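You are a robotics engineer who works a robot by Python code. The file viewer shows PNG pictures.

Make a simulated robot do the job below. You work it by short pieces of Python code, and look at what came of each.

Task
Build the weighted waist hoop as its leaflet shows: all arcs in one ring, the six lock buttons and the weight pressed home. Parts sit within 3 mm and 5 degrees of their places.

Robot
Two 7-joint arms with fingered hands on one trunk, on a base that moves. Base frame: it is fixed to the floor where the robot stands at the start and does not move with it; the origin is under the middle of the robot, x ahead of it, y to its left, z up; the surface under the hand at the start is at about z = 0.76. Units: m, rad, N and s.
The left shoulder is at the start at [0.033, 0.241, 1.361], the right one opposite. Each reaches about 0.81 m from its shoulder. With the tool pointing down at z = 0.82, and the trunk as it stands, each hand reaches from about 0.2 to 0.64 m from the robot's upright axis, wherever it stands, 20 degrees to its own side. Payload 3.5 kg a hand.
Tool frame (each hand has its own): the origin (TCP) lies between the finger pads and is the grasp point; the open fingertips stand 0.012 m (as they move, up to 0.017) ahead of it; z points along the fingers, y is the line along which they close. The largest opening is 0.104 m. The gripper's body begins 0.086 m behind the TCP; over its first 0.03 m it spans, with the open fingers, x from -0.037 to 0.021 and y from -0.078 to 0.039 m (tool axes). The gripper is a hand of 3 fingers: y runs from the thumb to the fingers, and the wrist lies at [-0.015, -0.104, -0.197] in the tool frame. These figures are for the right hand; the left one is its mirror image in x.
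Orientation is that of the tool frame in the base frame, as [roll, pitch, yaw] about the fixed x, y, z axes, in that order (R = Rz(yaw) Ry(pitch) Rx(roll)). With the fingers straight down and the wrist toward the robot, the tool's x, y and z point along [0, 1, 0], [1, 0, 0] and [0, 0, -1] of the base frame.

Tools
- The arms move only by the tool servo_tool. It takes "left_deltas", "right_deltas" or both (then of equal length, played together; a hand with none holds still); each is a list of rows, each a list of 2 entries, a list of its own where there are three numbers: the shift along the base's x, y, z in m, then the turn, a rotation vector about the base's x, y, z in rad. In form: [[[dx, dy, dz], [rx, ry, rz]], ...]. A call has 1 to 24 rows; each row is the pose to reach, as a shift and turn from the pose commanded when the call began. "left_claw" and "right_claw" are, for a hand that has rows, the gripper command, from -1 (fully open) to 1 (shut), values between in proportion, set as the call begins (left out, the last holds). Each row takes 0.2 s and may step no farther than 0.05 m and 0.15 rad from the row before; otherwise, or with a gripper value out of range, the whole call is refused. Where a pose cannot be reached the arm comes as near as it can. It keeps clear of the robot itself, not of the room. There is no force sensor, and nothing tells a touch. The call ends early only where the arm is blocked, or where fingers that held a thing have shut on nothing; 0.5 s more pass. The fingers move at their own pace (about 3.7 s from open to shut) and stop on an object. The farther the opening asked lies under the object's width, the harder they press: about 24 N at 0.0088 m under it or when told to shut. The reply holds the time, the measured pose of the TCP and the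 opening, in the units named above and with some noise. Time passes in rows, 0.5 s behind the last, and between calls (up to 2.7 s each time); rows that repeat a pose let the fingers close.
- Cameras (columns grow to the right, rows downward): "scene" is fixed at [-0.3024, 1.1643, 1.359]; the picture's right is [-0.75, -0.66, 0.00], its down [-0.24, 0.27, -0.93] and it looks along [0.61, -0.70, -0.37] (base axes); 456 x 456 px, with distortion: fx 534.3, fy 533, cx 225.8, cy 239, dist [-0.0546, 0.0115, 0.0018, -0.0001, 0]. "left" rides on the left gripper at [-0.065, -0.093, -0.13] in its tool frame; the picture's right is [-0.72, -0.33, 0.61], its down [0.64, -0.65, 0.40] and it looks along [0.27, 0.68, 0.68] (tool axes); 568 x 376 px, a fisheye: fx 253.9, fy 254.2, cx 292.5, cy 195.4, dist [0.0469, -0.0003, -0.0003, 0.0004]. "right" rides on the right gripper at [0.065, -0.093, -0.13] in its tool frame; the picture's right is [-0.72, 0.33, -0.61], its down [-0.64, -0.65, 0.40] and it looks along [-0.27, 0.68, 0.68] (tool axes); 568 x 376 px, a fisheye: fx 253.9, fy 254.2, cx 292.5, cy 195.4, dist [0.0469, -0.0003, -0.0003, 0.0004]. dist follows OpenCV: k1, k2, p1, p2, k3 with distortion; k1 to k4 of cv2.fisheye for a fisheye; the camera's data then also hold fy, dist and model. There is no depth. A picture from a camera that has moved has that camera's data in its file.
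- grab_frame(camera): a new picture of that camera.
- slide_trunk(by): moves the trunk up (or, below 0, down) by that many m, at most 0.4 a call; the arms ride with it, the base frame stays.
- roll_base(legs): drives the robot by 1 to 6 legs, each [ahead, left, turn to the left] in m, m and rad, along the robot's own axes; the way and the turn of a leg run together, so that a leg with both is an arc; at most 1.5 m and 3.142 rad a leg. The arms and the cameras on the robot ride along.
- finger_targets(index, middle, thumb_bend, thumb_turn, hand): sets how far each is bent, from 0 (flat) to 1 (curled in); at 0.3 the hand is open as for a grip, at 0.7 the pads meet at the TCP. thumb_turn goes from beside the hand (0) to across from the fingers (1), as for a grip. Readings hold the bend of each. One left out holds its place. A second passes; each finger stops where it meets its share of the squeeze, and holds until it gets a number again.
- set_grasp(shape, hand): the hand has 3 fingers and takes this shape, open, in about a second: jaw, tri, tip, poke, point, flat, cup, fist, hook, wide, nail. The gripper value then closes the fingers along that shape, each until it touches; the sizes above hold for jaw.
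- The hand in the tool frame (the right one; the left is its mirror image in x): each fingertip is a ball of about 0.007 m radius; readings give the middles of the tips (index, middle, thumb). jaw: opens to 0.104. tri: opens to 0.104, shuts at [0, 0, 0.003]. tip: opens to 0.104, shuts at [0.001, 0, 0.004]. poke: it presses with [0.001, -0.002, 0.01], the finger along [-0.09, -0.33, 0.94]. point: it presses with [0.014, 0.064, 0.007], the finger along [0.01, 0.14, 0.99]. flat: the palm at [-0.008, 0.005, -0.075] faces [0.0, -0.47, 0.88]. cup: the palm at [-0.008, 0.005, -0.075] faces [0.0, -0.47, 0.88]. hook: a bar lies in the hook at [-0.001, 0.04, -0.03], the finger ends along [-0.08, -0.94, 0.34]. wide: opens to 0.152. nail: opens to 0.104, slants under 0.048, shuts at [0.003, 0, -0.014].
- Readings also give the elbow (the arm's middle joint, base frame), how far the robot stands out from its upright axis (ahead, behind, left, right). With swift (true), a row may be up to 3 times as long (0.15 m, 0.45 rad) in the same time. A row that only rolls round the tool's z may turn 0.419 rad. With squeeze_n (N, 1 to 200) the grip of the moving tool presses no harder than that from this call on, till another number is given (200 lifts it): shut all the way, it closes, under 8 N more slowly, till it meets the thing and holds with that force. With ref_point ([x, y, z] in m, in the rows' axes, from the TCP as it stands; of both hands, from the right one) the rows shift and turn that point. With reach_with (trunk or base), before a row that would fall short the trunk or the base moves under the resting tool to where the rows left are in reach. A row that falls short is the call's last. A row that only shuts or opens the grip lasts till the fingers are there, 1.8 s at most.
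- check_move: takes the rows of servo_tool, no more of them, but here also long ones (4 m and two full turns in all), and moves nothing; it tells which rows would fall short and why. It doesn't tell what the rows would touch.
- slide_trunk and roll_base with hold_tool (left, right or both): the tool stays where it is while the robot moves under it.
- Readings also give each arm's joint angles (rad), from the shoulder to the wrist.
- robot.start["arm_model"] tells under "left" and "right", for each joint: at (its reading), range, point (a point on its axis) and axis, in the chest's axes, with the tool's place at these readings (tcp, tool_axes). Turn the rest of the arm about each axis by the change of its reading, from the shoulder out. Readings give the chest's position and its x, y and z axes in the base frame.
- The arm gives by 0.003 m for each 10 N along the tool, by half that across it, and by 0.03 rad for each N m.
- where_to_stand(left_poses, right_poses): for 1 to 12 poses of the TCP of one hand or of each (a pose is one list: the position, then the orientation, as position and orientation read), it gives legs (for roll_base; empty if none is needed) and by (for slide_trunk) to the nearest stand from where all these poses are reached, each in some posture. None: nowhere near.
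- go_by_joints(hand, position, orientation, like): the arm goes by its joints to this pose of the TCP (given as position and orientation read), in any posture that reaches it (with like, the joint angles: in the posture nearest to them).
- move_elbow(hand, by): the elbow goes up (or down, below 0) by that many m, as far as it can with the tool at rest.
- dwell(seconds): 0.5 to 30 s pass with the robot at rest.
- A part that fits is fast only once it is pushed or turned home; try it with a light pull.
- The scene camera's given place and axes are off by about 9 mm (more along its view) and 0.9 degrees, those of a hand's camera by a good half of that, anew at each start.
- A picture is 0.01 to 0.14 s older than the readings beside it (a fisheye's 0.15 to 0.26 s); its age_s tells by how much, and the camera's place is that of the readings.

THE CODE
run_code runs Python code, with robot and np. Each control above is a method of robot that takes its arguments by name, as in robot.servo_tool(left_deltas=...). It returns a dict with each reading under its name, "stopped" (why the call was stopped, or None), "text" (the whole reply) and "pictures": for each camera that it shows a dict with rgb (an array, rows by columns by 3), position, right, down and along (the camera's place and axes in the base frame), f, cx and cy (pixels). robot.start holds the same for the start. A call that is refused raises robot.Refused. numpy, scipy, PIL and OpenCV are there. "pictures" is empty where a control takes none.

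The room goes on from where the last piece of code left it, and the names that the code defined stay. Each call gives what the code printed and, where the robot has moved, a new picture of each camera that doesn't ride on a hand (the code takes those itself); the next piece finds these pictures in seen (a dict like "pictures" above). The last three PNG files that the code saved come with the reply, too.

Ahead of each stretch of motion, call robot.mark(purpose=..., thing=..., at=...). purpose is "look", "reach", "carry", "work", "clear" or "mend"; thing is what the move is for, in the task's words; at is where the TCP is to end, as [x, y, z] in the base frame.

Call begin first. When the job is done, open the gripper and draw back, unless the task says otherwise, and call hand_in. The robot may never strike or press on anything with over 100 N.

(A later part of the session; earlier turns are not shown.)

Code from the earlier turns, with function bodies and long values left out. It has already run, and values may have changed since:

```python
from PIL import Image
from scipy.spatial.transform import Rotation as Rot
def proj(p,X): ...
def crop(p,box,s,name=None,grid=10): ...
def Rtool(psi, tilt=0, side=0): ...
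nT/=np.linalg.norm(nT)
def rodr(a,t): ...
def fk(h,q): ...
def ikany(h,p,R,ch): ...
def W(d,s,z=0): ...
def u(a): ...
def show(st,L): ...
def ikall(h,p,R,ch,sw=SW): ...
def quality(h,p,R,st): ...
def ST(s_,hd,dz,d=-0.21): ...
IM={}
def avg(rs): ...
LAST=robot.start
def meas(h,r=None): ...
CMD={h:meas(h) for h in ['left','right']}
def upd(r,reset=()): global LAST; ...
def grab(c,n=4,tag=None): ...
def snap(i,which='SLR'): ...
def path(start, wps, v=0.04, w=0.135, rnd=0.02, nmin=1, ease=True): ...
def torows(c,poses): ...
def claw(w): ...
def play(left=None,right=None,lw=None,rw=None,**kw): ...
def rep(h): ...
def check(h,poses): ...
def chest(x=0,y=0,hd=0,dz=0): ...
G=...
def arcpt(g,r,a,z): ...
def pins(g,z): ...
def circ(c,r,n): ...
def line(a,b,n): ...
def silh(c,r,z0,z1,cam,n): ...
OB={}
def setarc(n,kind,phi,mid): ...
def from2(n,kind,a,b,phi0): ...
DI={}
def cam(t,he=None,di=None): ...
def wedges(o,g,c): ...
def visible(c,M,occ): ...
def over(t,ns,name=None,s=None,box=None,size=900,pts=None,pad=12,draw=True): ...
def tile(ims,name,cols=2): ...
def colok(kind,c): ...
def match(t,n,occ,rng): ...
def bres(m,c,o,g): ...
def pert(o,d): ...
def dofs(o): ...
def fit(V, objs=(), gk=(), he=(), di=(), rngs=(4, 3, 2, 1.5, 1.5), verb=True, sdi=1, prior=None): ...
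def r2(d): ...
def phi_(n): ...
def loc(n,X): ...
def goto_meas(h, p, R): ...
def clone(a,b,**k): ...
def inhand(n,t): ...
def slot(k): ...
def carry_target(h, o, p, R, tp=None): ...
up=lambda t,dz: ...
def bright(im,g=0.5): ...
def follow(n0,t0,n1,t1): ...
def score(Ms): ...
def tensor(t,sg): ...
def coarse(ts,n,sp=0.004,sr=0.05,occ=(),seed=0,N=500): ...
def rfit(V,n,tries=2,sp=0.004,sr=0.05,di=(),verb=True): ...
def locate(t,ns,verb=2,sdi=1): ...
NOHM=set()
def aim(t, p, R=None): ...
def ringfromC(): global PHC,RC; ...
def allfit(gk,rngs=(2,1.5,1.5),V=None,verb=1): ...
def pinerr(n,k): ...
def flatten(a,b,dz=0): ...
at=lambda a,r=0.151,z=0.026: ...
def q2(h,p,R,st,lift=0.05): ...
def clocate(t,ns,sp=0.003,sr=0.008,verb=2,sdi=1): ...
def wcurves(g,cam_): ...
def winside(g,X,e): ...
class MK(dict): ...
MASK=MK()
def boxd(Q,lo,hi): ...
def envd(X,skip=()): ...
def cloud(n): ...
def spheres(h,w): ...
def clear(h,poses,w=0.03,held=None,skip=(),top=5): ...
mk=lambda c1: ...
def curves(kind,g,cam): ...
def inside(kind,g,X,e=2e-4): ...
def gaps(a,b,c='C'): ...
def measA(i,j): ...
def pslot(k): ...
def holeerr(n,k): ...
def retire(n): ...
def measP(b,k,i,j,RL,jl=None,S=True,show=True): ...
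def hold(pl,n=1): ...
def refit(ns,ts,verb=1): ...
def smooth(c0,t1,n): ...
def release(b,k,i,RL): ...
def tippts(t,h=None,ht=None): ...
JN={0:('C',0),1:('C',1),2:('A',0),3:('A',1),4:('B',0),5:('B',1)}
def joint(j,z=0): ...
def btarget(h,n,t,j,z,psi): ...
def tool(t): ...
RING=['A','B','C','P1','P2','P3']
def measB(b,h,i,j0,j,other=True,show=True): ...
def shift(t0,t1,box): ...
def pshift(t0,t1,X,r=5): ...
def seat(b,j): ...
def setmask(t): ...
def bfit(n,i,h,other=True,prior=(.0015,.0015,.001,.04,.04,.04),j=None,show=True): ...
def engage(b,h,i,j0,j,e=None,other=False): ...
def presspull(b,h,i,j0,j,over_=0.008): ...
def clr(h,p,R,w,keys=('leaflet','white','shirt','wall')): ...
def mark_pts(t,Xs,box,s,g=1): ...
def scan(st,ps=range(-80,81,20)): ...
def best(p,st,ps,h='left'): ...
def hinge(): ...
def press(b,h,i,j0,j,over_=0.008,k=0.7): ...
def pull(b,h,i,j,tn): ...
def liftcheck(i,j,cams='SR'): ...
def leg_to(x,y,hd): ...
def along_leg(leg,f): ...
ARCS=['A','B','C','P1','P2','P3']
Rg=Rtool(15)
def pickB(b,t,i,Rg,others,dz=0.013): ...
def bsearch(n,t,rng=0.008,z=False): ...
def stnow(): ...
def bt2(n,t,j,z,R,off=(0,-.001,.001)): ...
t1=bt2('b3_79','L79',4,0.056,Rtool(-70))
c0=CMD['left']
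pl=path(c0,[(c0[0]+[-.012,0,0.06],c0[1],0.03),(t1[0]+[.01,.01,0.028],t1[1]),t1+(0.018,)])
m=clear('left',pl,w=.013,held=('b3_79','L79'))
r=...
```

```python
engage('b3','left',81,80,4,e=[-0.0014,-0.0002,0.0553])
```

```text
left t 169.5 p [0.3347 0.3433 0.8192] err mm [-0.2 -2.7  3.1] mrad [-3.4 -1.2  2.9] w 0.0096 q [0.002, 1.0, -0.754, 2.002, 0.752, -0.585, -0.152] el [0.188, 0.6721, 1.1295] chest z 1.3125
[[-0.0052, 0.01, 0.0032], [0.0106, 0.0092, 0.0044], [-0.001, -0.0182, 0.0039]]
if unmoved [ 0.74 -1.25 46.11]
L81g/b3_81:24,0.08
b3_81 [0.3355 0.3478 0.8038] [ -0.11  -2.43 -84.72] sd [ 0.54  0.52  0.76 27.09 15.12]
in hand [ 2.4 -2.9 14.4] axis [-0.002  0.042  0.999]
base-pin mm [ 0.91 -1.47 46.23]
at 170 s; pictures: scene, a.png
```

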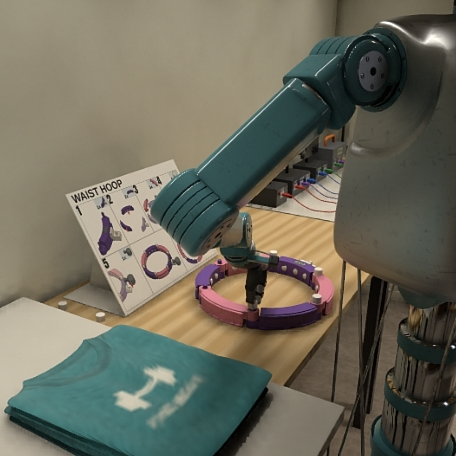

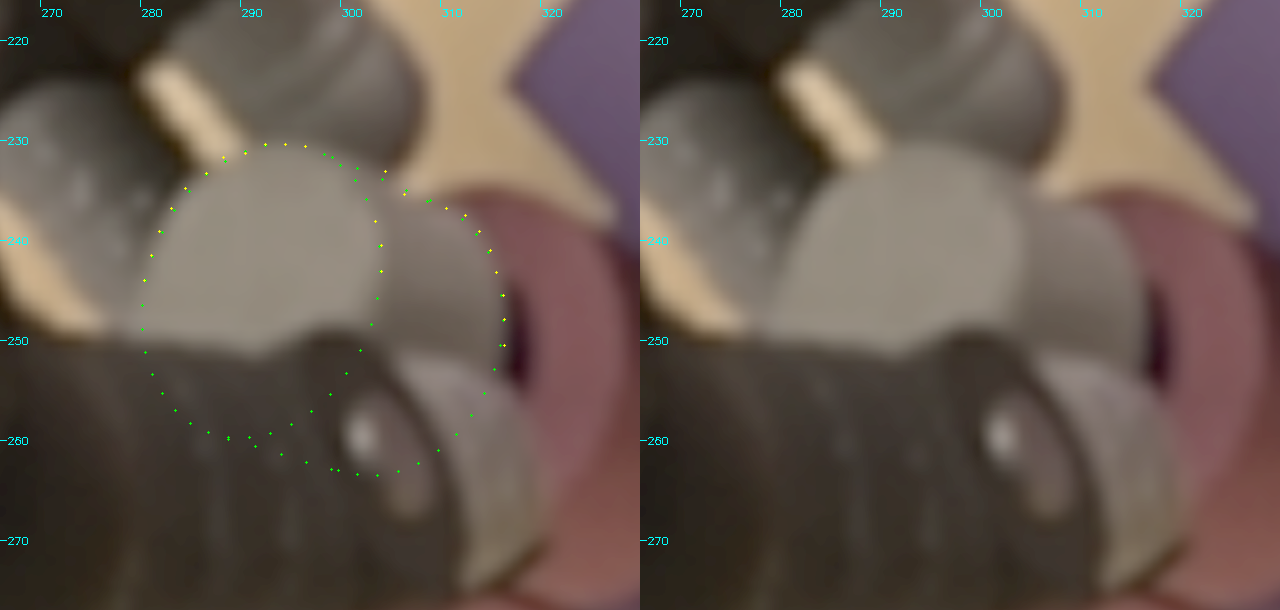

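```python
def press(b,h,i,j0,j,over_=0.008,k=0.7,kl=0.7):
    a=h[0].upper();o=OB['%s_%d'%(b,j0)];z=o['p'][2]-G['zT'];c0=CMD[h];ez=np.clip(meas(h)[0][2]-c0[0][2]-0.001,0,0.003)
    D=Rot.from_rotvec(k*np.cross(o['R'][:,2],[0,0,1])).as_matrix()
    c1=carry_target(h,o,o['p']+kl*(joint(j,z)-o['p']),D@o['R'],tp=tool(a+str(j0))[0]);tn=up(c1,0.0402-z+ez)
    robot.mark(purpose='work',thing='lock button',at=tn[0].tolist())
    tp=up(tn,-over_);r=play(**{h:hold([(c1[0]+(tp[0]-c1[0])*f,c1[1]) for f in(.1,.4,.75,1)])},squeeze_n=200);print(r[h+'_fingertips'])
    grab(h,8,a+str(i));snap(i,'S'+('R' if a=='L' else 'L'));measB(b,h,i,j0,j,other=False,show=True)
    return tn
def pull(b,h,i,j,tn,dz=0.0045):
    a=h[0].upper();o='R' if a=='L' else 'L'
    r=play(**{h:hold([up(tn,d) for d in(-0.003,0.0015,dz)])},squeeze_n=12);print(r[h+'_fingertips']);grab(h,8,a+str(i+1));snap(i+1,'S'+o)
    t0,t1=a+str(i),a+str(i+1);n=JN[j][0];X=loc(n,arcpt(G,0,np.sign(JN[j][1]-.5)*0.40,0.04));c=cam(t0)
    print('arc end shift in hand cam',pshift(t0,t1,X,9),'if loose',np.round(proj(c,X-[0,0,.0035])-proj(c,X),2))
    tile([bright(crop(IM[t],[255,205,360,295],7),.6) for t in(t0,t1)],'b.png')
tn=press('b3','left',82,81,4,k=0.3)
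if OB['b3_82']['p'][2]-G['zT']<0.0418:
    pull('b3','left',82,4,tn);DI['R82']=DI['R72'].copy();liftcheck(82,4)
```

```text
left t 171.0 p [0.3366 0.3425 0.8106] err mm [ 2.3 -4.4  6.5] mrad [-7.3 -5.  -0.1] w 0.0091 q [0.009, 0.981, -0.766, 1.972, 0.744, -0.581, -0.166] el [0.1866, 0.6679, 1.1258] chest z 1.3118
[[-0.0032, 0.0112, 0.0034], [0.011, 0.0097, 0.0028], [-0.0013, -0.0177, 0.0035]]
if unmoved [ 5.2  -7.13 31.64]
L82g/b3_82:25,0.23
b3_82 [0.34   0.3409 0.7903] [ -0.71  -4.7  -84.55] sd [ 0.53  0.53  0.76 27.8  15.72]
in hand [ 2.2 -1.7 13.4] axis [0.004 0.083 0.997]
base-pin mm [ 5.44 -8.34 32.71]
left t 171.9 p [0.3332 0.3465 0.8176] err mm [-1.1 -0.4  1. ] mrad [ 0.5 -0.   4. ] w 0.009 q [0.0, 0.997, -0.754, 2.002, 0.737, -0.6, -0.143] el [0.1874, 0.6679, 1.1281] chest z 1.3109
[[-0.0067, 0.0113, 0.0043], [0.0115, 0.0108, 0.0041], [-0.001, -0.0179, 0.0032]]
arc end shift in hand cam [ 1.78 -0.59] if loose [2.67 1.69]
S 0.04 shift [ 0.22 -0.82] if lifted 3mm [ 0.05 -1.22]
S 0.0 shift [0.81 1.56] if lifted 3mm [ 0.05 -1.19]
R 0.04 shift [-0.41 -1.27] if lifted 3mm [ 0.57 -1.22]
R 0.0 shift [-0.79 -0.76] if lifted 3mm [ 0.5  -1.14]
at 172 s; pictures: scene, a.png, b.png
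```

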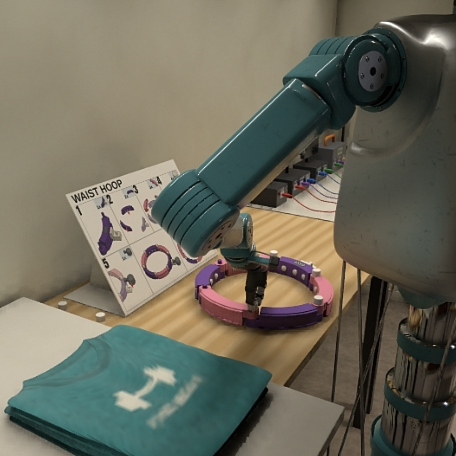

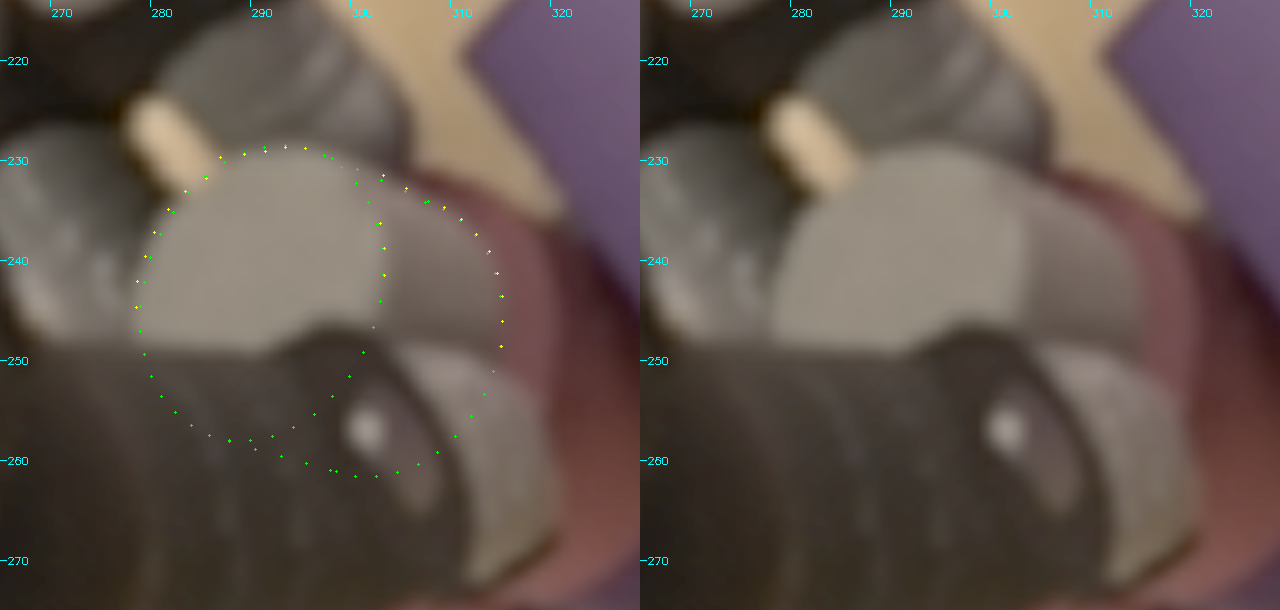

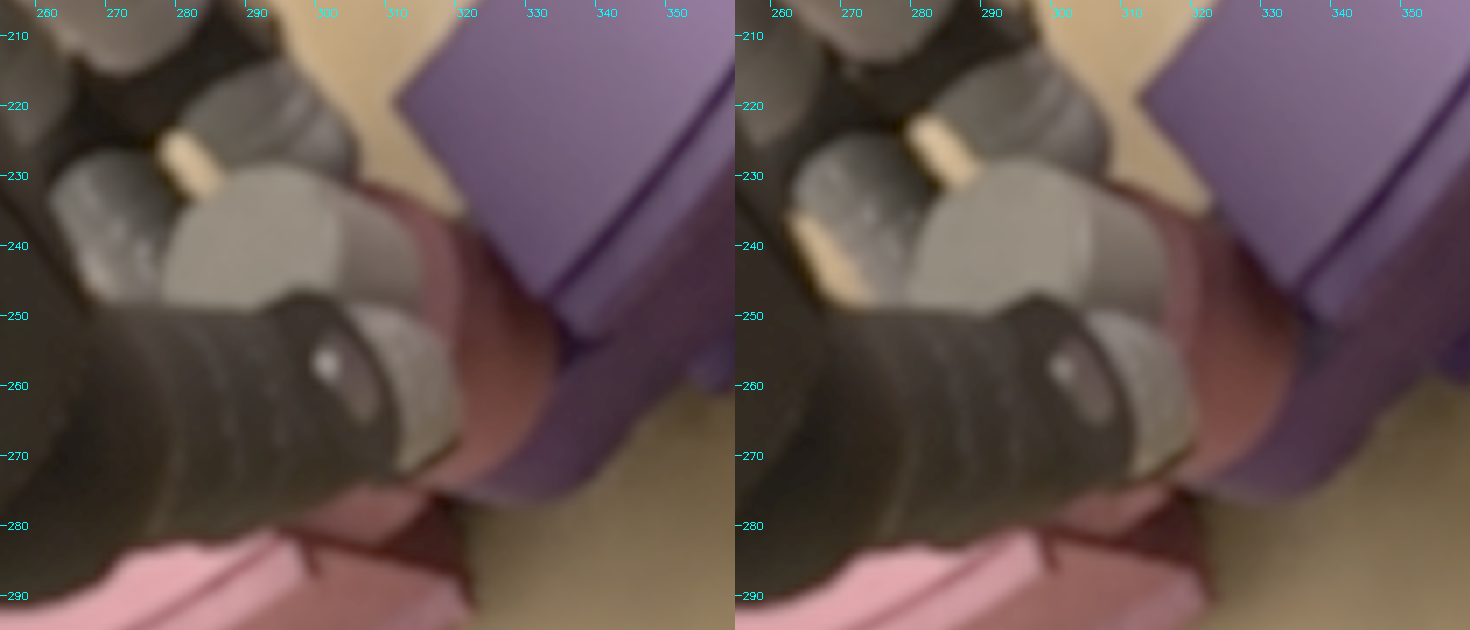

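```python
def liftfit(i,j,ns,others,cams='SR'):
    t='L%d'%i;setmask(t);DI[t]=np.zeros(6);clocate(t,others,verb=2,sdi=2)
    DI['R%d'%i]=DI['R72'].copy();locate('R%d'%i,others,verb=0,sdi=2)
    ms=[n+'_%d'%i for n in ns]
    for n,m in zip(ns,ms):clone(n,m,flat=False)
    fit({a+str(i):ms for a in 'L'+cams},ms,rngs=(5,4,3,2,1.5))
    for n,m in zip(ns,ms):print(n,np.round((loc(m,pins(G,0.04))-loc(n,pins(G,0.04)))*1e3,1).tolist())
    Image.fromarray(bright(over(t,ms+others,box=[160,40,480,376]),.6)).save('a.png')
liftfit(83,4,['B','P3'],['C','P2','b1','b2','b6','P1'])
```

```text
L83/C:108,0.28 L83/P2:68,0.73 L83/b1:49,0.18 L83/b2:26,0.63 L83/b6:28,0.56 L83/P1:35,0.46
 L83 [ -5.16   2.47   4.41   8.47  18.31 -17.84] sd [0.97 0.58 0.77 1.58 2.34 2.42]
L83/B_83:93,0.25 L83/P3_83:29,0.14 S83/B_83:79,0.53 S83/P3_83:55,0.16 R83/B_83:61,0.50 R83/P3_83:93,0.23
B_83 [0.2769 0.2971 0.7591] [ -0.5   -1.14 144.28] sd [0.21 0.19 0.26 3.64 4.31 2.41]
P3_83 [0.4138 0.362  0.7573] [ 1.21 -0.01 86.6 ] sd [0.33 0.35 0.22 7.93 3.56 2.88]
B [[3.2, -3.5, 1.8], [-2.3, 0.3, 0.5]]
P3 [[4.1, -3.8, -1.9], [4.2, -2.6, 1.3]]
at 172 s; pictures: a.png
```

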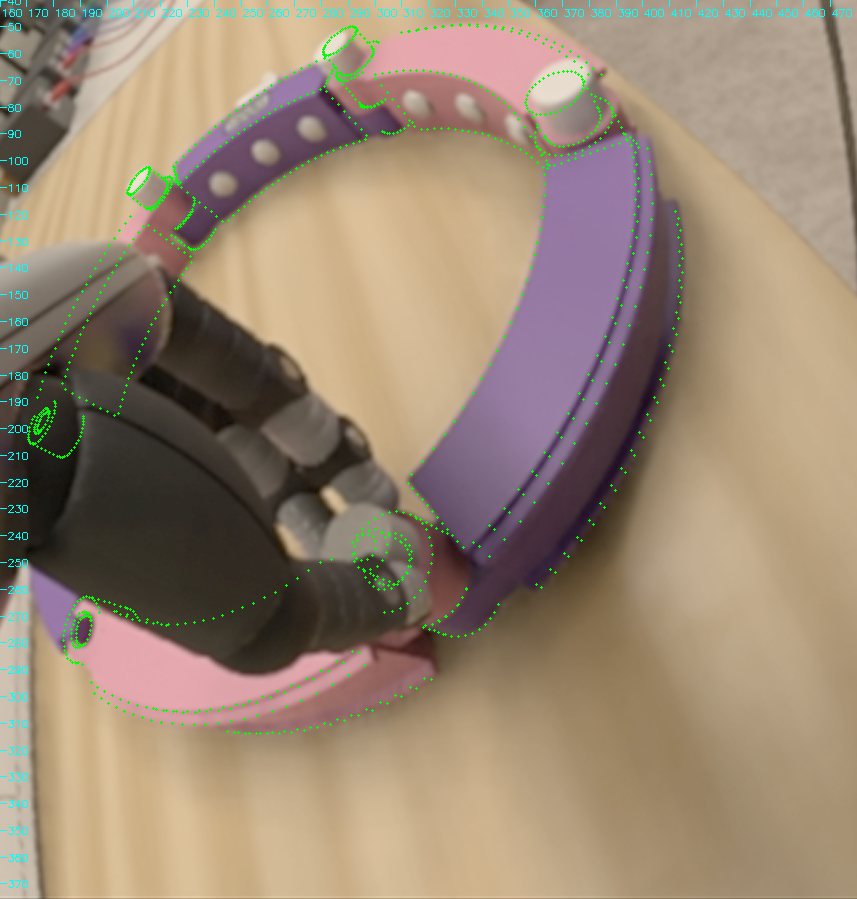

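```python
def liftfit(i,ns,Lns=ARCS,show=True):
    t='L%d'%i;r_='R%d'%i;s_='S%d'%i;setmask(t);DI[t]=np.zeros(6);DI[r_]=DI['R72'].copy()
    nm=lambda l:[n+'_%d'%i for n in l]
    for n,m in zip(ARCS,nm(ARCS)):clone(n,m,flat=n not in ns)
    locate(r_,[n for n in RING if n not in ns],verb=0,sdi=2)
    fit({s_:nm(ARCS),r_:nm(ARCS)},nm(ARCS),di=[r_],sdi=2,rngs=(3,2,1.5),verb=0,prior=[.003]*3+[.03]*3)
    clocate(t,nm(Lns),sp=.0015,sr=.004,verb=0,sdi=1)
    fit({s_:nm(ARCS),r_:nm(ARCS),t:nm(Lns)},nm(ARCS),di=[r_,t],sdi=1.5,rngs=(3,2,1.5,1.5),verb=2,prior=[.003]*3+[.03]*3)
    for n,m in zip(ARCS,nm(ARCS)):print(n,np.round((loc(m,pins(G,0.04))-loc(n,pins(G,0.04)))*1e3,1).tolist())
    if show:Image.fromarray(bright(over(t,nm(Lns),box=[160,0,540,376]),.6)).save('a.png');over(s_,nm(ARCS),'b.png')
liftfit(83,['B','P3'])
```

```text
S83/A_83:75,0.11 S83/B_83:79,0.18 S83/C_83:105,0.13 S83/P1_83:39,0.17 S83/P2_83:70,0.16 S83/P3_83:67,0.17 R83/A_83:126,0.12 R83/B_83:65,0.27 R83/C_83:57,0.19 R83/P1_83:62,0.09 R83/P2_83:58,0.19 R83/P3_83:88,0.14 L83/B_83:102,0.10 L83/C_83:119,0.09 L83/P1_83:24,0.42 L83/P2_83:97,0.11 L83/P3_83:31,0.13
A_83 [0.5394 0.2843 0.7576] [ 0.    0.   28.32] sd [0.44 0.54 5.38]
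B_83 [0.2743 0.3005 0.7596] [ -1.15  -0.41 143.92] sd [0.33 0.46 0.27 2.98 3.75 2.87]
C_83 [0.4016 0.07   0.7576] [  0.     0.   -98.97] sd [0.43 0.33 3.54]
P1_83 [0.5351 0.133  0.7576] [  0.     0.   -30.84] sd [0.48 0.56 6.5 ]
P2_83 [0.272  0.1527 0.7576] [   0.      0.   -145.73] sd [0.3  0.39 2.47]
P3_83 [0.4108 0.3655 0.7597] [ 1.13 -1.46 86.51] sd [0.46 0.45 0.31 7.72 3.65 3.29]
 R83 [-0.69  1.53 -0.8   0.85  0.46  0.28] sd [1.02 0.69 0.92 1.65 1.84 1.7 ]
 L83 [ 0.75  1.16  1.49 -2.59 -0.78  5.7 ] sd [0.42 0.55 0.45 1.71 1.41 1.95]
A [[0.4, -0.5, 0.0], [1.4, 0.0, 0.0]]
B [[0.1, -0.5, 3.4], [-6.2, 3.9, 0.4]]
C [[0.5, 8.3, 0.0], [-0.7, -1.1, 0.0]]
P1 [[-0.9, -0.5, 0.0], [-0.1, -0.9, 0.0]]
P2 [[-5.9, 3.0, -0.0], [2.1, 8.1, -0.0]]
P3 [[0.9, -1.4, 0.1], [1.0, -0.1, 3.0]]
at 172 s; pictures: a.png, b.png
```

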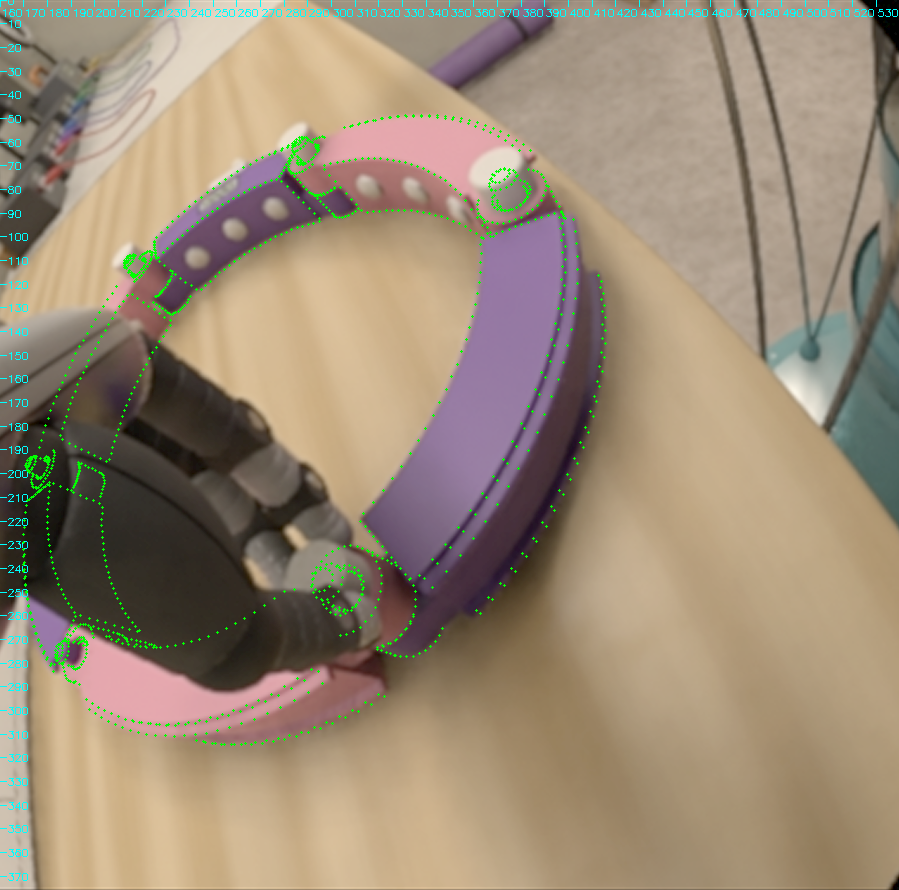

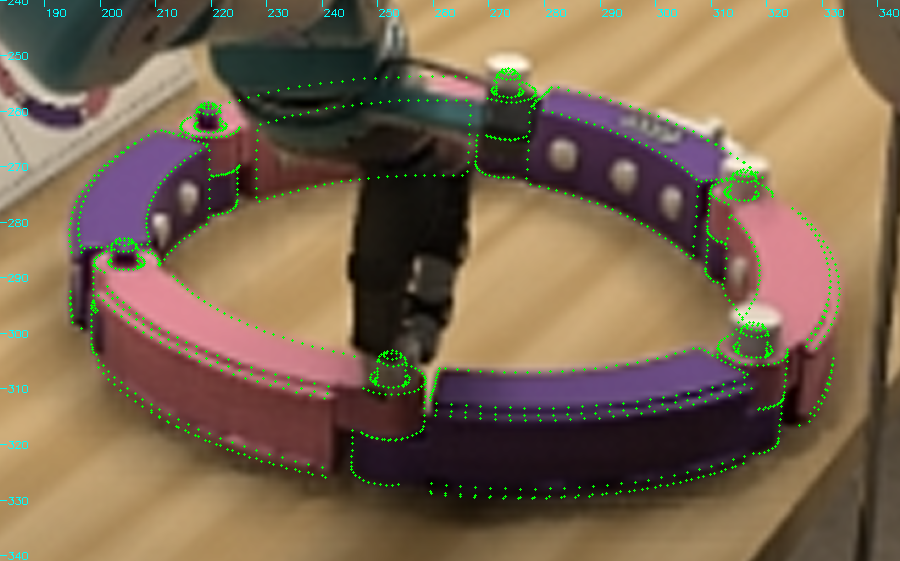

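```python
for t0,t1 in (('S72','S80'),('S80','S82'),('S82','S83'),('R72','R80'),('R80','R82'),('R82','R83')):
    print(t0,t1,[pshift(t0,t1,joint(j,0.048),6).tolist() for j in (5,0,1,2,3)])
tile([crop(IM[t],[235,240,345,335],6) for t in('S80','S82','S83')],'a.png',3)
tile([bright(crop(IM[t],[240,40,430,320],3),.6) for t in('L81','L82','L83')],'b.png',3)
```

```text
S72 S80 [[0.09, 0.0], [-0.07, 0.14], [-1.54, -4.84], [0.02, -0.0], [-0.01, -0.01]]
S80 S82 [[0.94, 1.19], [-1.82, 0.84], [-0.77, 2.28], [-0.5, 0.27], [-0.32, -0.31]]
S82 S83 [[0.45, 0.22], [-0.02, 0.06], [-0.18, -0.3], [0.22, -0.1], [0.08, 0.07]]
R72 R80 [[0.25, -0.06], [0.11, 0.15], [0.15, 0.21], [0.23, 0.23], [0.13, 0.15]]
R80 R82 [[-4.4, -1.69], [-2.19, -4.23], [-0.06, 0.12], [0.14, 0.08], [0.33, 0.01]]
R82 R83 [[-0.68, -0.26], [-0.14, 0.24], [-0.1, -0.02], [-0.16, -0.1], [-0.21, 0.15]]
at 172 s; pictures: a.png, b.png
```

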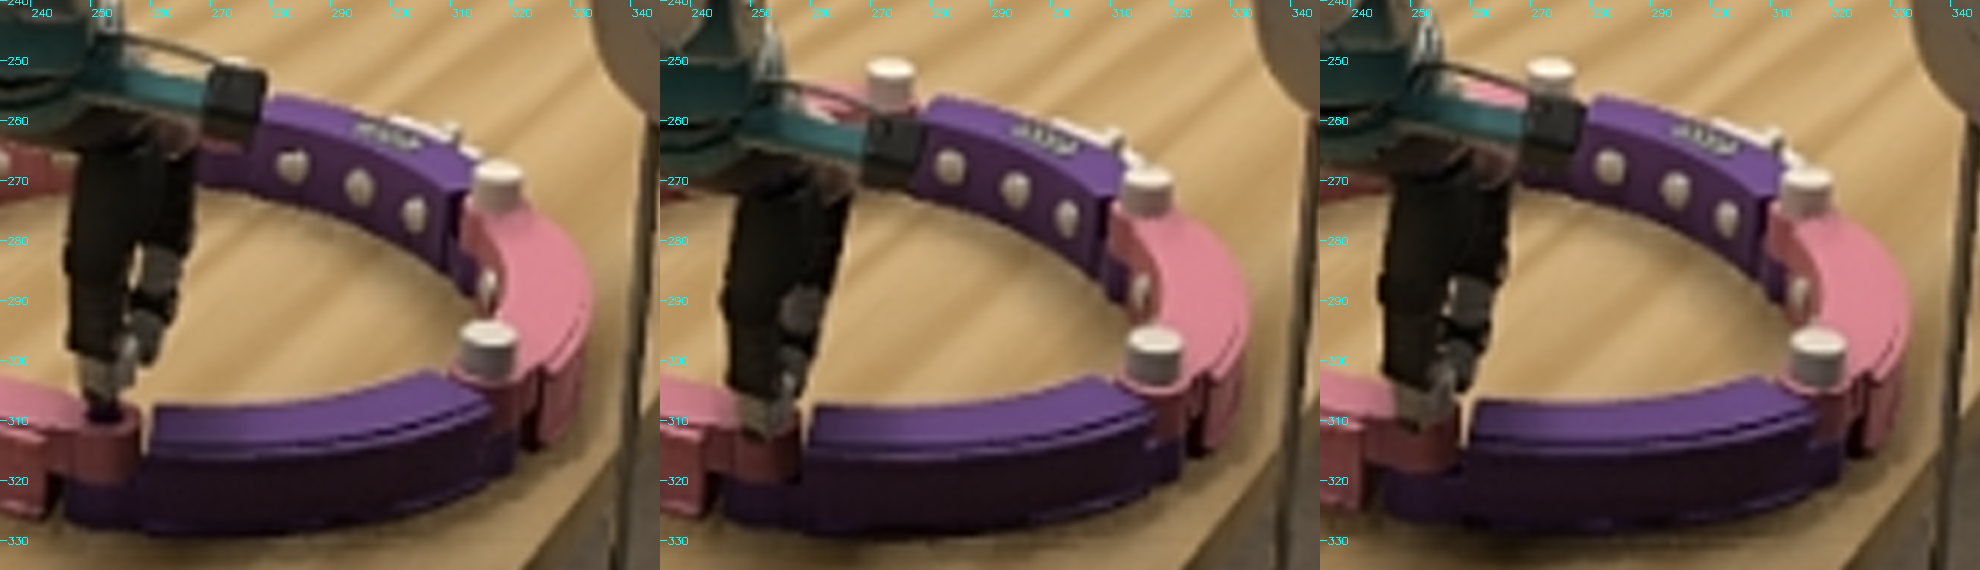

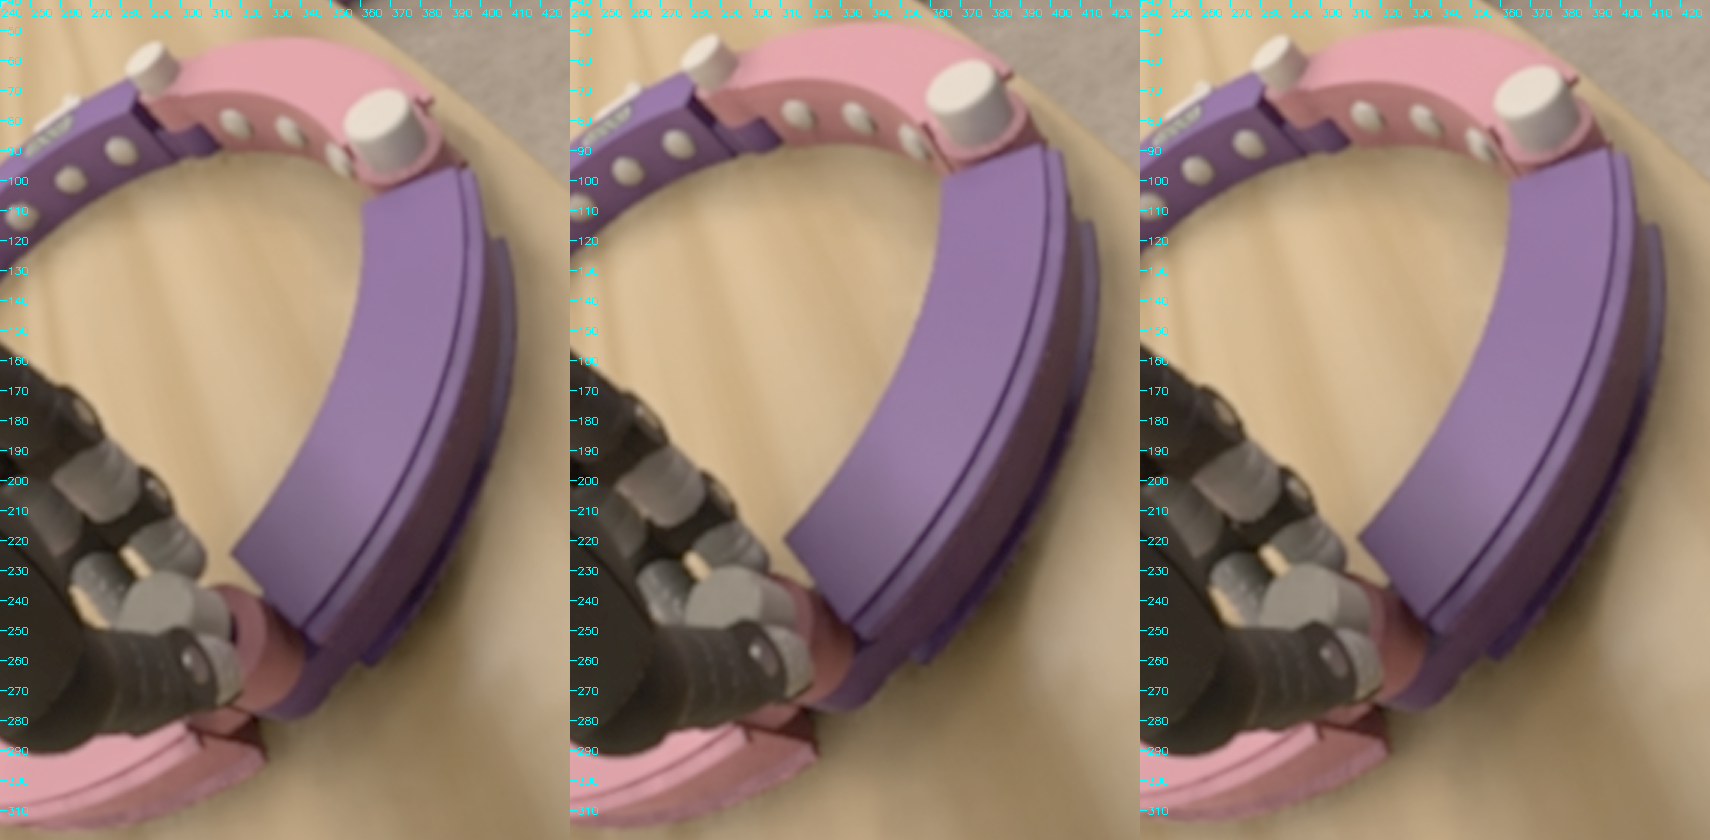

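```python
def adopt(i):
    for n in ARCS:
        o=OB[n+'_%d'%i];a,b=loc(n+'_%d'%i,pins(G,0.04));a0,b0=pins(G,0.04)
        ph=np.arctan2(*(b-a)[1::-1])-np.arctan2(*(b0-a0)[1::-1]);R=Rot.from_euler('z',ph).as_matrix();p=(a+b)/2-R@(a0+b0)/2
        OB[n]=dict(OB[n],p=np.r_[p[:2],G['zT']],R=R,flat=True)
    for b,j in BJ.items():
        if b in RING:OB[b]['p']=joint(j,0.0402)
    hinge()
BJ=dict(b1=1,b2=0,b6=5,b3=4,b4=3,b5=2)
adopt(83)
c0=CMD['left'];D=Rot.from_euler('z',6,degrees=True).as_matrix();bp=c0[0]+c0[1]@[.0022,-.002,.014]
t1=(bp+D@(c0[0]-bp)+[-0.0005,-0.003,-0.0045],D@c0[1])
robot.mark(purpose='mend',thing='ring of arcs',at=t1[0].tolist())
r=play(left=hold(smooth(c0,t1,4)));print(r['left_fingertips']);snap(84,'SLR');liftfit(84,['B','P3']);adopt(84)
```

```text
hinge angles [np.float64(8.1), np.float64(-0.8), np.float64(-1.8), np.float64(-2.6), np.float64(10.4), np.float64(-13.2)]
centre [0.4056 0.2175] radii [138.1 157.6 152.  147.3 149.2 159.9]
left t 173.2 p [0.3336 0.3439 0.8113] err mm [-0.5  0.2 -0.8] mrad [0.5 0.  1.2] w 0.0087 q [-0.073, 0.939, -0.684, 2.012, 0.6, -0.632, -0.009] el [0.1727, 0.6652, 1.1161] chest z 1.311
[[-0.0056, 0.0105, 0.005], [0.0115, 0.0108, 0.0041], [0.0007, -0.0184, 0.0025]]
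S84/A_84:72,0.13 S84/B_84:79,0.15 S84/C_84:96,0.12 S84/P1_84:34,0.21 S84/P2_84:72,0.19 S84/P3_84:57,0.12 R84/A_84:123,0.12 R84/B_84:63,0.18 R84/C_84:57,0.18 R84/P1_84:63,0.12 R84/P2_84:57,0.17 R84/P3_84:88,0.14 L84/B_84:104,0.10 L84/C_84:117,0.10 L84/P1_84:36,0.21 L84/P2_84:92,0.10 L84/P3_84:18,0.18
A_84 [0.5388 0.2848 0.7576] [ 0.    0.   28.61] sd [0.45 0.58 5.41]
B_84 [0.2723 0.2991 0.7581] [ -0.18  -0.54 143.4 ] sd [0.34 0.46 0.27 2.99 3.79 2.97]
C_84 [0.4019 0.0705 0.7576] [  0.    0.  -98.8] sd [0.44 0.34 3.52]
P1_84 [0.5352 0.1338 0.7576] [  0.     0.   -30.73] sd [0.5  0.58 6.67]
P2_84 [0.271  0.1531 0.7576] [   0.      0.   -145.24] sd [0.3  0.39 2.53]
P3_84 [0.4104 0.3645 0.7577] [-0.09 -0.46 87.5 ] sd [0.48 0.47 0.31 8.39 3.82 3.85]
 R84 [-0.78  1.26 -1.31  1.12  1.09 -2.26] sd [1.03 0.7  0.94 1.7  1.86 1.73]
 L84 [ 2.04  0.97 -0.25 -0.   -1.12  1.12] sd [0.42 0.53 0.45 1.7  1.41 1.88]
A [[-0.2, 0.7, 0.0], [-0.9, 0.3, 0.0]]
B [[-1.0, -1.6, 0.6], [-2.1, -0.7, 0.1]]
C [[0.1, 0.3, -0.0], [0.2, 0.8, -0.0]]
P1 [[0.2, 0.7, 0.0], [-0.1, 0.9, 0.0]]
P2 [[-1.6, 0.2, 0.0], [-0.6, 1.0, 0.0]]
P3 [[-0.8, 1.0, 0.1], [-0.9, -1.5, -0.1]]
hinge angles [np.float64(8.1), np.float64(-0.7), np.float64(-1.1), np.float64(-4.1), np.float64(11.4), np.float64(-13.6)]
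centre [0.4049 0.2174] radii [137.4 157.3 152.4 147.5 148.  161.3]
at 173 s; pictures: scene, a.png, b.png
```

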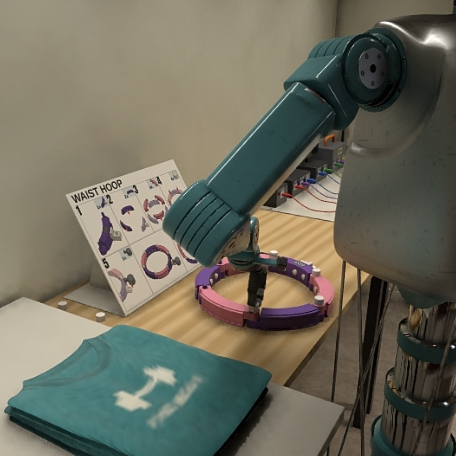

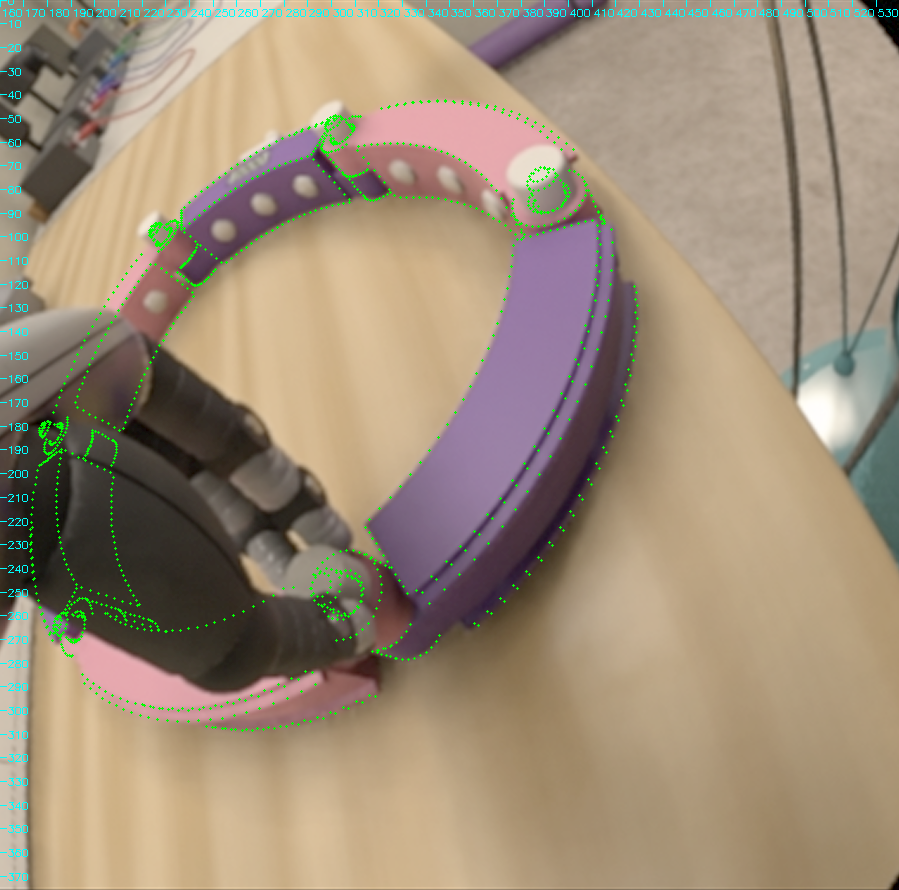

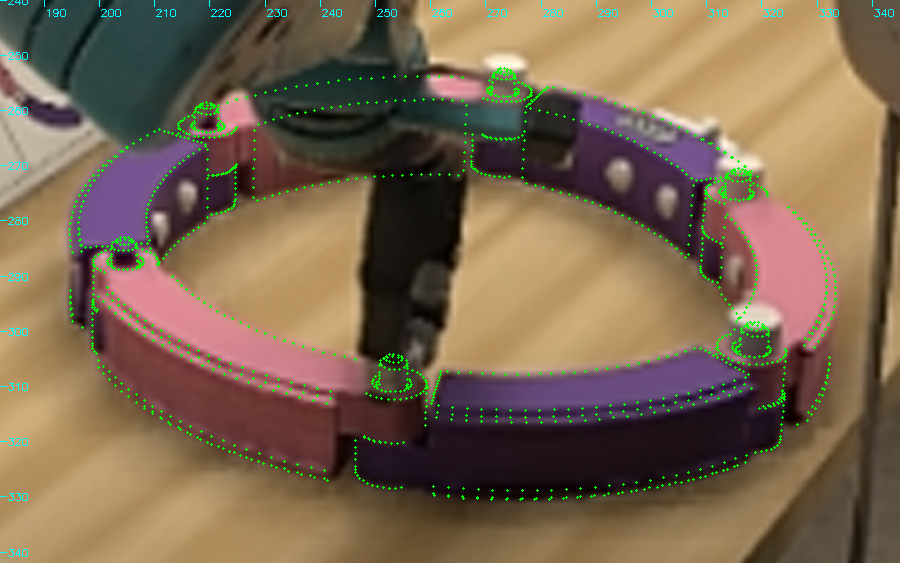

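```python
p=OB['b4']['p']
for dz in (.013,.033,.053,.09):print(dz,' '.join('%d:%.3f%s'%((a,)+(lambda x:(x[0],x[1][:2]))(clr('left',p+[0,0,dz]-0.002*Rtool(a)[:,0],Rtool(a),0.034))) for a in range(-60,41,10)))
Rg=Rtool(22);g4=OB['b4']['p']+[0,0,.013]-0.002*Rg[:,0]
c0=CMD['left']
pl=path(c0,[up(c0,0.04)+(0.025,),(g4-0.07*nT+[0,0,.08],Rg,0.04),(g4+[0,0,.03],Rg,0.028)])
m=clear('left',pl[1:],w=.036);r=check('left',pl);print(len(pl))
if 'every row is in reach' in r['text'] and m>0.012:
    robot.mark(purpose='clear',thing='lock button',at=up(c0,0.04)[0].tolist())
    r=play(left=[c0],lw=0.036);seat('b3',4)
    robot.mark(purpose='reach',thing='lock button',at=g4.tolist())
    r=play(left=hold(pl));snap(85,'LSR')
    clocate('L85',['b4','b5'],verb=2,sdi=1);print(tool('L85')[0]-meas('left')[0],tool('L85')[0]-CMD['left'][0])
    Image.fromarray(IM['L85']['rgb']).resize((1136,752),Image.LANCZOS).save('a.png');over('L85',['b4','b5'],'b.png')
```

```text
0.013 -60:-0.022le -50:-0.021le -40:-0.016le -30:-0.010le -20:-0.005le -10:0.001le 0:0.007le 10:0.012le 20:0.014le 30:0.014le 40:0.008le
0.033 -60:-0.012le -50:-0.016le -40:-0.016le -30:-0.013le -20:-0.008le -10:-0.002le 0:0.004le 10:0.010le 20:0.016le 30:0.017le 40:0.013le
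0.053 -60:-0.010le -50:-0.008le -40:-0.010le -30:-0.010le -20:-0.006le -10:-0.002le 0:0.003le 10:0.009le 20:0.016le 30:0.020le 40:0.015le
0.09 -60:-0.004le -50:-0.003le -40:-0.002le -30:-0.004le -20:-0.002le -10:-0.002le 0:0.004le 10:0.011le 20:0.019le 30:0.026le 40:0.028le
clearance [('leaflet', (0.016, 16, 7)), ('b4', (0.021, 16, 2)), ('B', (0.025, 0, 2)), ('P3', (0.03, 0, 2)), ('white', (0.043, 16, 1))]
every row is in reach
left fingertips at the last pose, as now bent (base frame): [[0.611, 0.554, 0.796], [0.605, 0.57, 0.797], [0.583, 0.55, 0.798]]
18
left t 174.6 p [0.3339 0.344  0.8118] err mm [-0.2  0.3 -0.3] mrad [1.4 0.5 0.2] w 0.0361 q [-0.073, 0.941, -0.684, 2.012, 0.602, -0.634, -0.009] el [0.1739, 0.6654, 1.1191] chest z 1.311
left t 178.6 p [0.6001 0.5553 0.8007] err mm [ 0.2 -1.8  0.1] mrad [0.3 1.9 0.2] w 0.0357 q [0.267, 0.592, -0.148, 1.208, 0.159, -0.902, 0.806] el [0.233, 0.573, 1.0711] chest z 1.311
L85/b4:30,0.14 L85/b5:12,1.07
 L85 [-0.53  0.4  -0.16  0.26 -0.68  3.82] sd [0.65 0.66 0.75 3.15 3.21 3.89]
[ 0.0005  0.0019 -0.0002] [ 0.0007  0.0002 -0.0001]
at 179 s; pictures: scene, a.png, b.png
```

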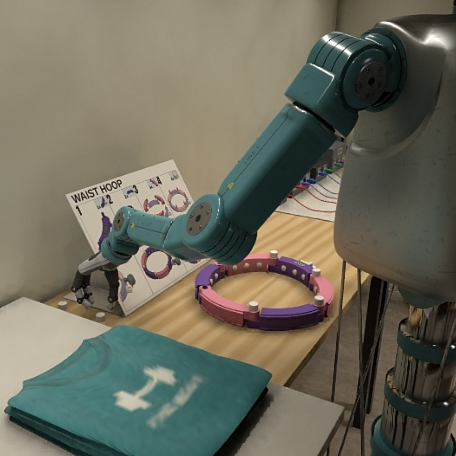

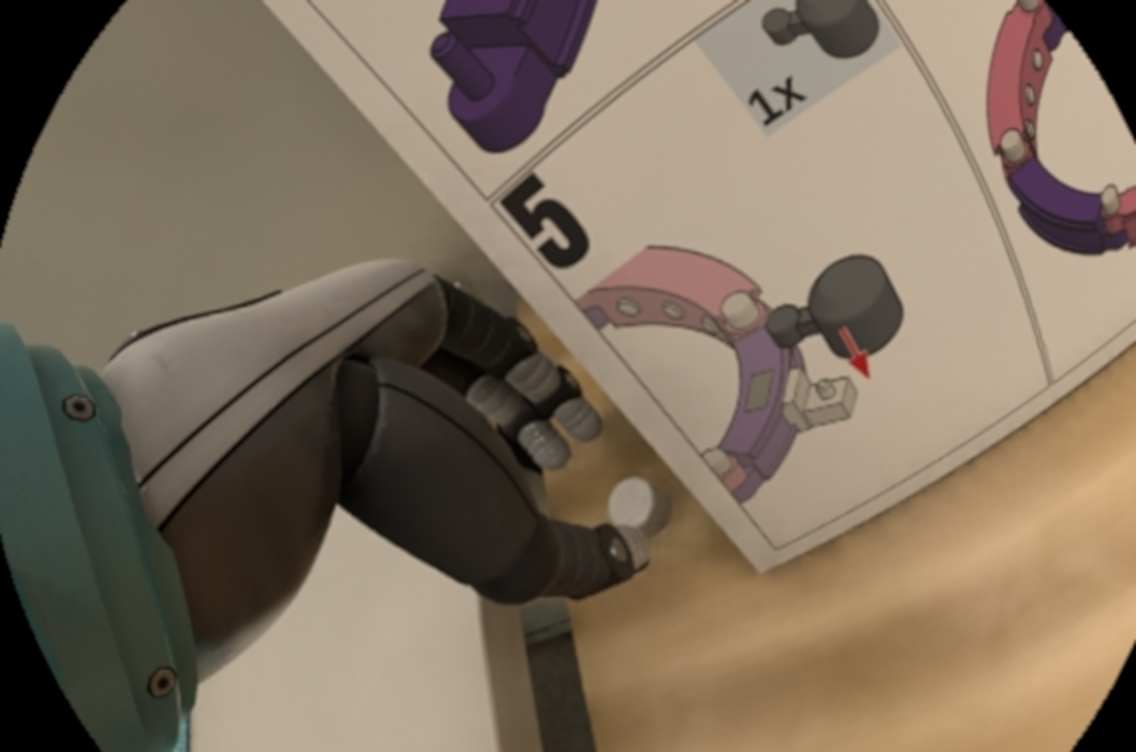

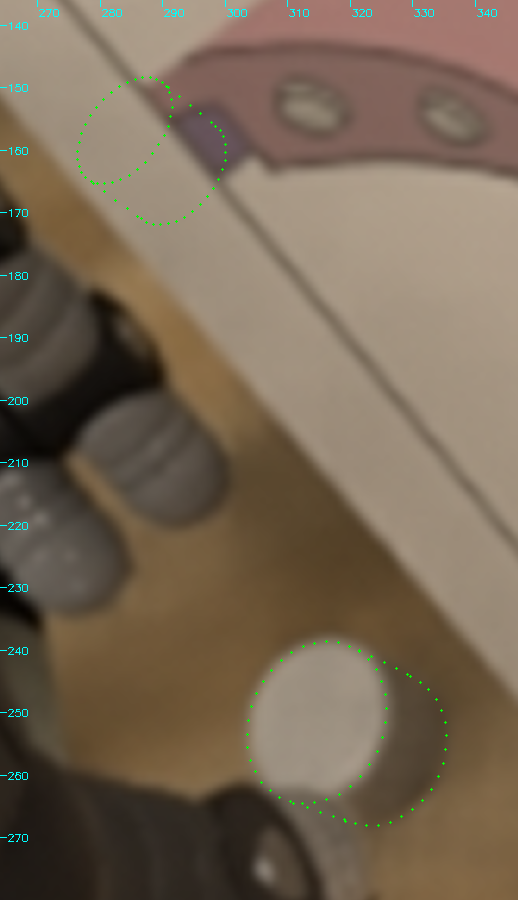

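```python
OPENM=[[(265,259),(300,256),(325,259),(325,295),(265,295)]]
def pickB(b,t,i,Rg,others=(),dz=0.013,xw=0.0021):
    g=OB[b]['p']+[0,0,.0095]-Rg@[0.0012,-0.002,dz-.0095];tg=aim(t,g,Rg)
    r=play(left=path(CMD['left'],[tg+(0.02,)])+[tg])
    n='L%d'%i;grab('left',10,n);NOHM.add(n);MASK[n]=OPENM;DI[n]=DI[t].copy();clocate(n,[b]+list(others),verb=2,sdi=1)
    p_,R_=tool(n);e=R_.T@(OB[b]['p']+[0,0,.0105]-p_);print('button mid in hand',np.round(e*1e3,1))
    d=e-[xw,-0.002,0.0035];d[1]*=abs(d[1])>.002;d[2]=max(0,d[2]-.001)
    t2=(tg[0]+Rg@d,Rg)
    if np.linalg.norm(d)>0.006: print('far off');return
    if np.linalg.norm(d)>0.0009: r=play(left=[t2],lw=0,squeeze_n=15)
    r=play(left=[CMD['left']],lw=0,squeeze_n=15);print(r['left_fingertips'],r['left_width'])
    n2='L%d'%(i+1);grab('left',10,n2);setmask(n2);DI[n2]=DI[n].copy()
    m='%s_%d'%(b,i+1);clone(b,m);bsearch(m,n2,0.005);bfit(m,i+1,'left',False);print(OB[m]['p']-OB[b]['p'],tool(n2)[0]-meas('left')[0])
DI['L85']=np.zeros(6);locate('L85',['b4'],verb=2)
pickB('b4','L85',86,Rg)
```

```text
L85/b4:31,0.14
 L85 [-0.39  0.31 -0.05 -0.97 -2.4   0.77] sd [0.66 0.67 0.86 3.38 3.42 4.43]
left t 179.7 p [0.6012 0.5568 0.7726] err mm [ 0.5 -1.5  1.8] mrad [ 1.1 -0.   0.2] w 0.0357 q [0.307, 0.552, -0.164, 1.059, 0.129, -0.791, 0.801] el [0.2386, 0.56, 1.0676] chest z 1.311
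L86/b4:29,0.13
 L86 [-0.68 -0.99  0.32  3.47 -2.45  0.6 ] sd [0.6  0.63 0.83 3.54 3.53 4.44]
button mid in hand [ 1.7 -3.3  5.4]
left t 180.4 p [0.6013 0.5567 0.7728] err mm [ 0.4 -1.1  2.9] mrad [-0.3 -1.9  0.2] w 0.0218 q [0.305, 0.55, -0.164, 1.059, 0.126, -0.789, 0.805] el [0.2386, 0.56, 1.0676] chest z 1.3119
left t 181.4 p [0.602  0.5567 0.7729] err mm [ 1.1 -1.1  3. ] mrad [-0.3 -1.9  0.2] w 0.0131 q [0.307, 0.548, -0.164, 1.058, 0.126, -0.787, 0.805] el [0.239, 0.5607, 1.0647] chest z 1.3118
[[-0.0059, 0.0136, 0.0046], [0.0115, 0.0121, 0.0039], [-0.0005, -0.016, 0.0024]] 0.0131
L87g/b4_87:28,0.28
b4_87 [0.6034 0.56   0.7576] [0. 0. 0.] sd [0.15 0.14]
in hand [ 2.3 -0.  15.5] axis [0. 0. 1.]
[0.0043 0.0011 0.    ] [0.0021 0.0012 0.0002]
at 181 s; pictures: scene, a.png
```

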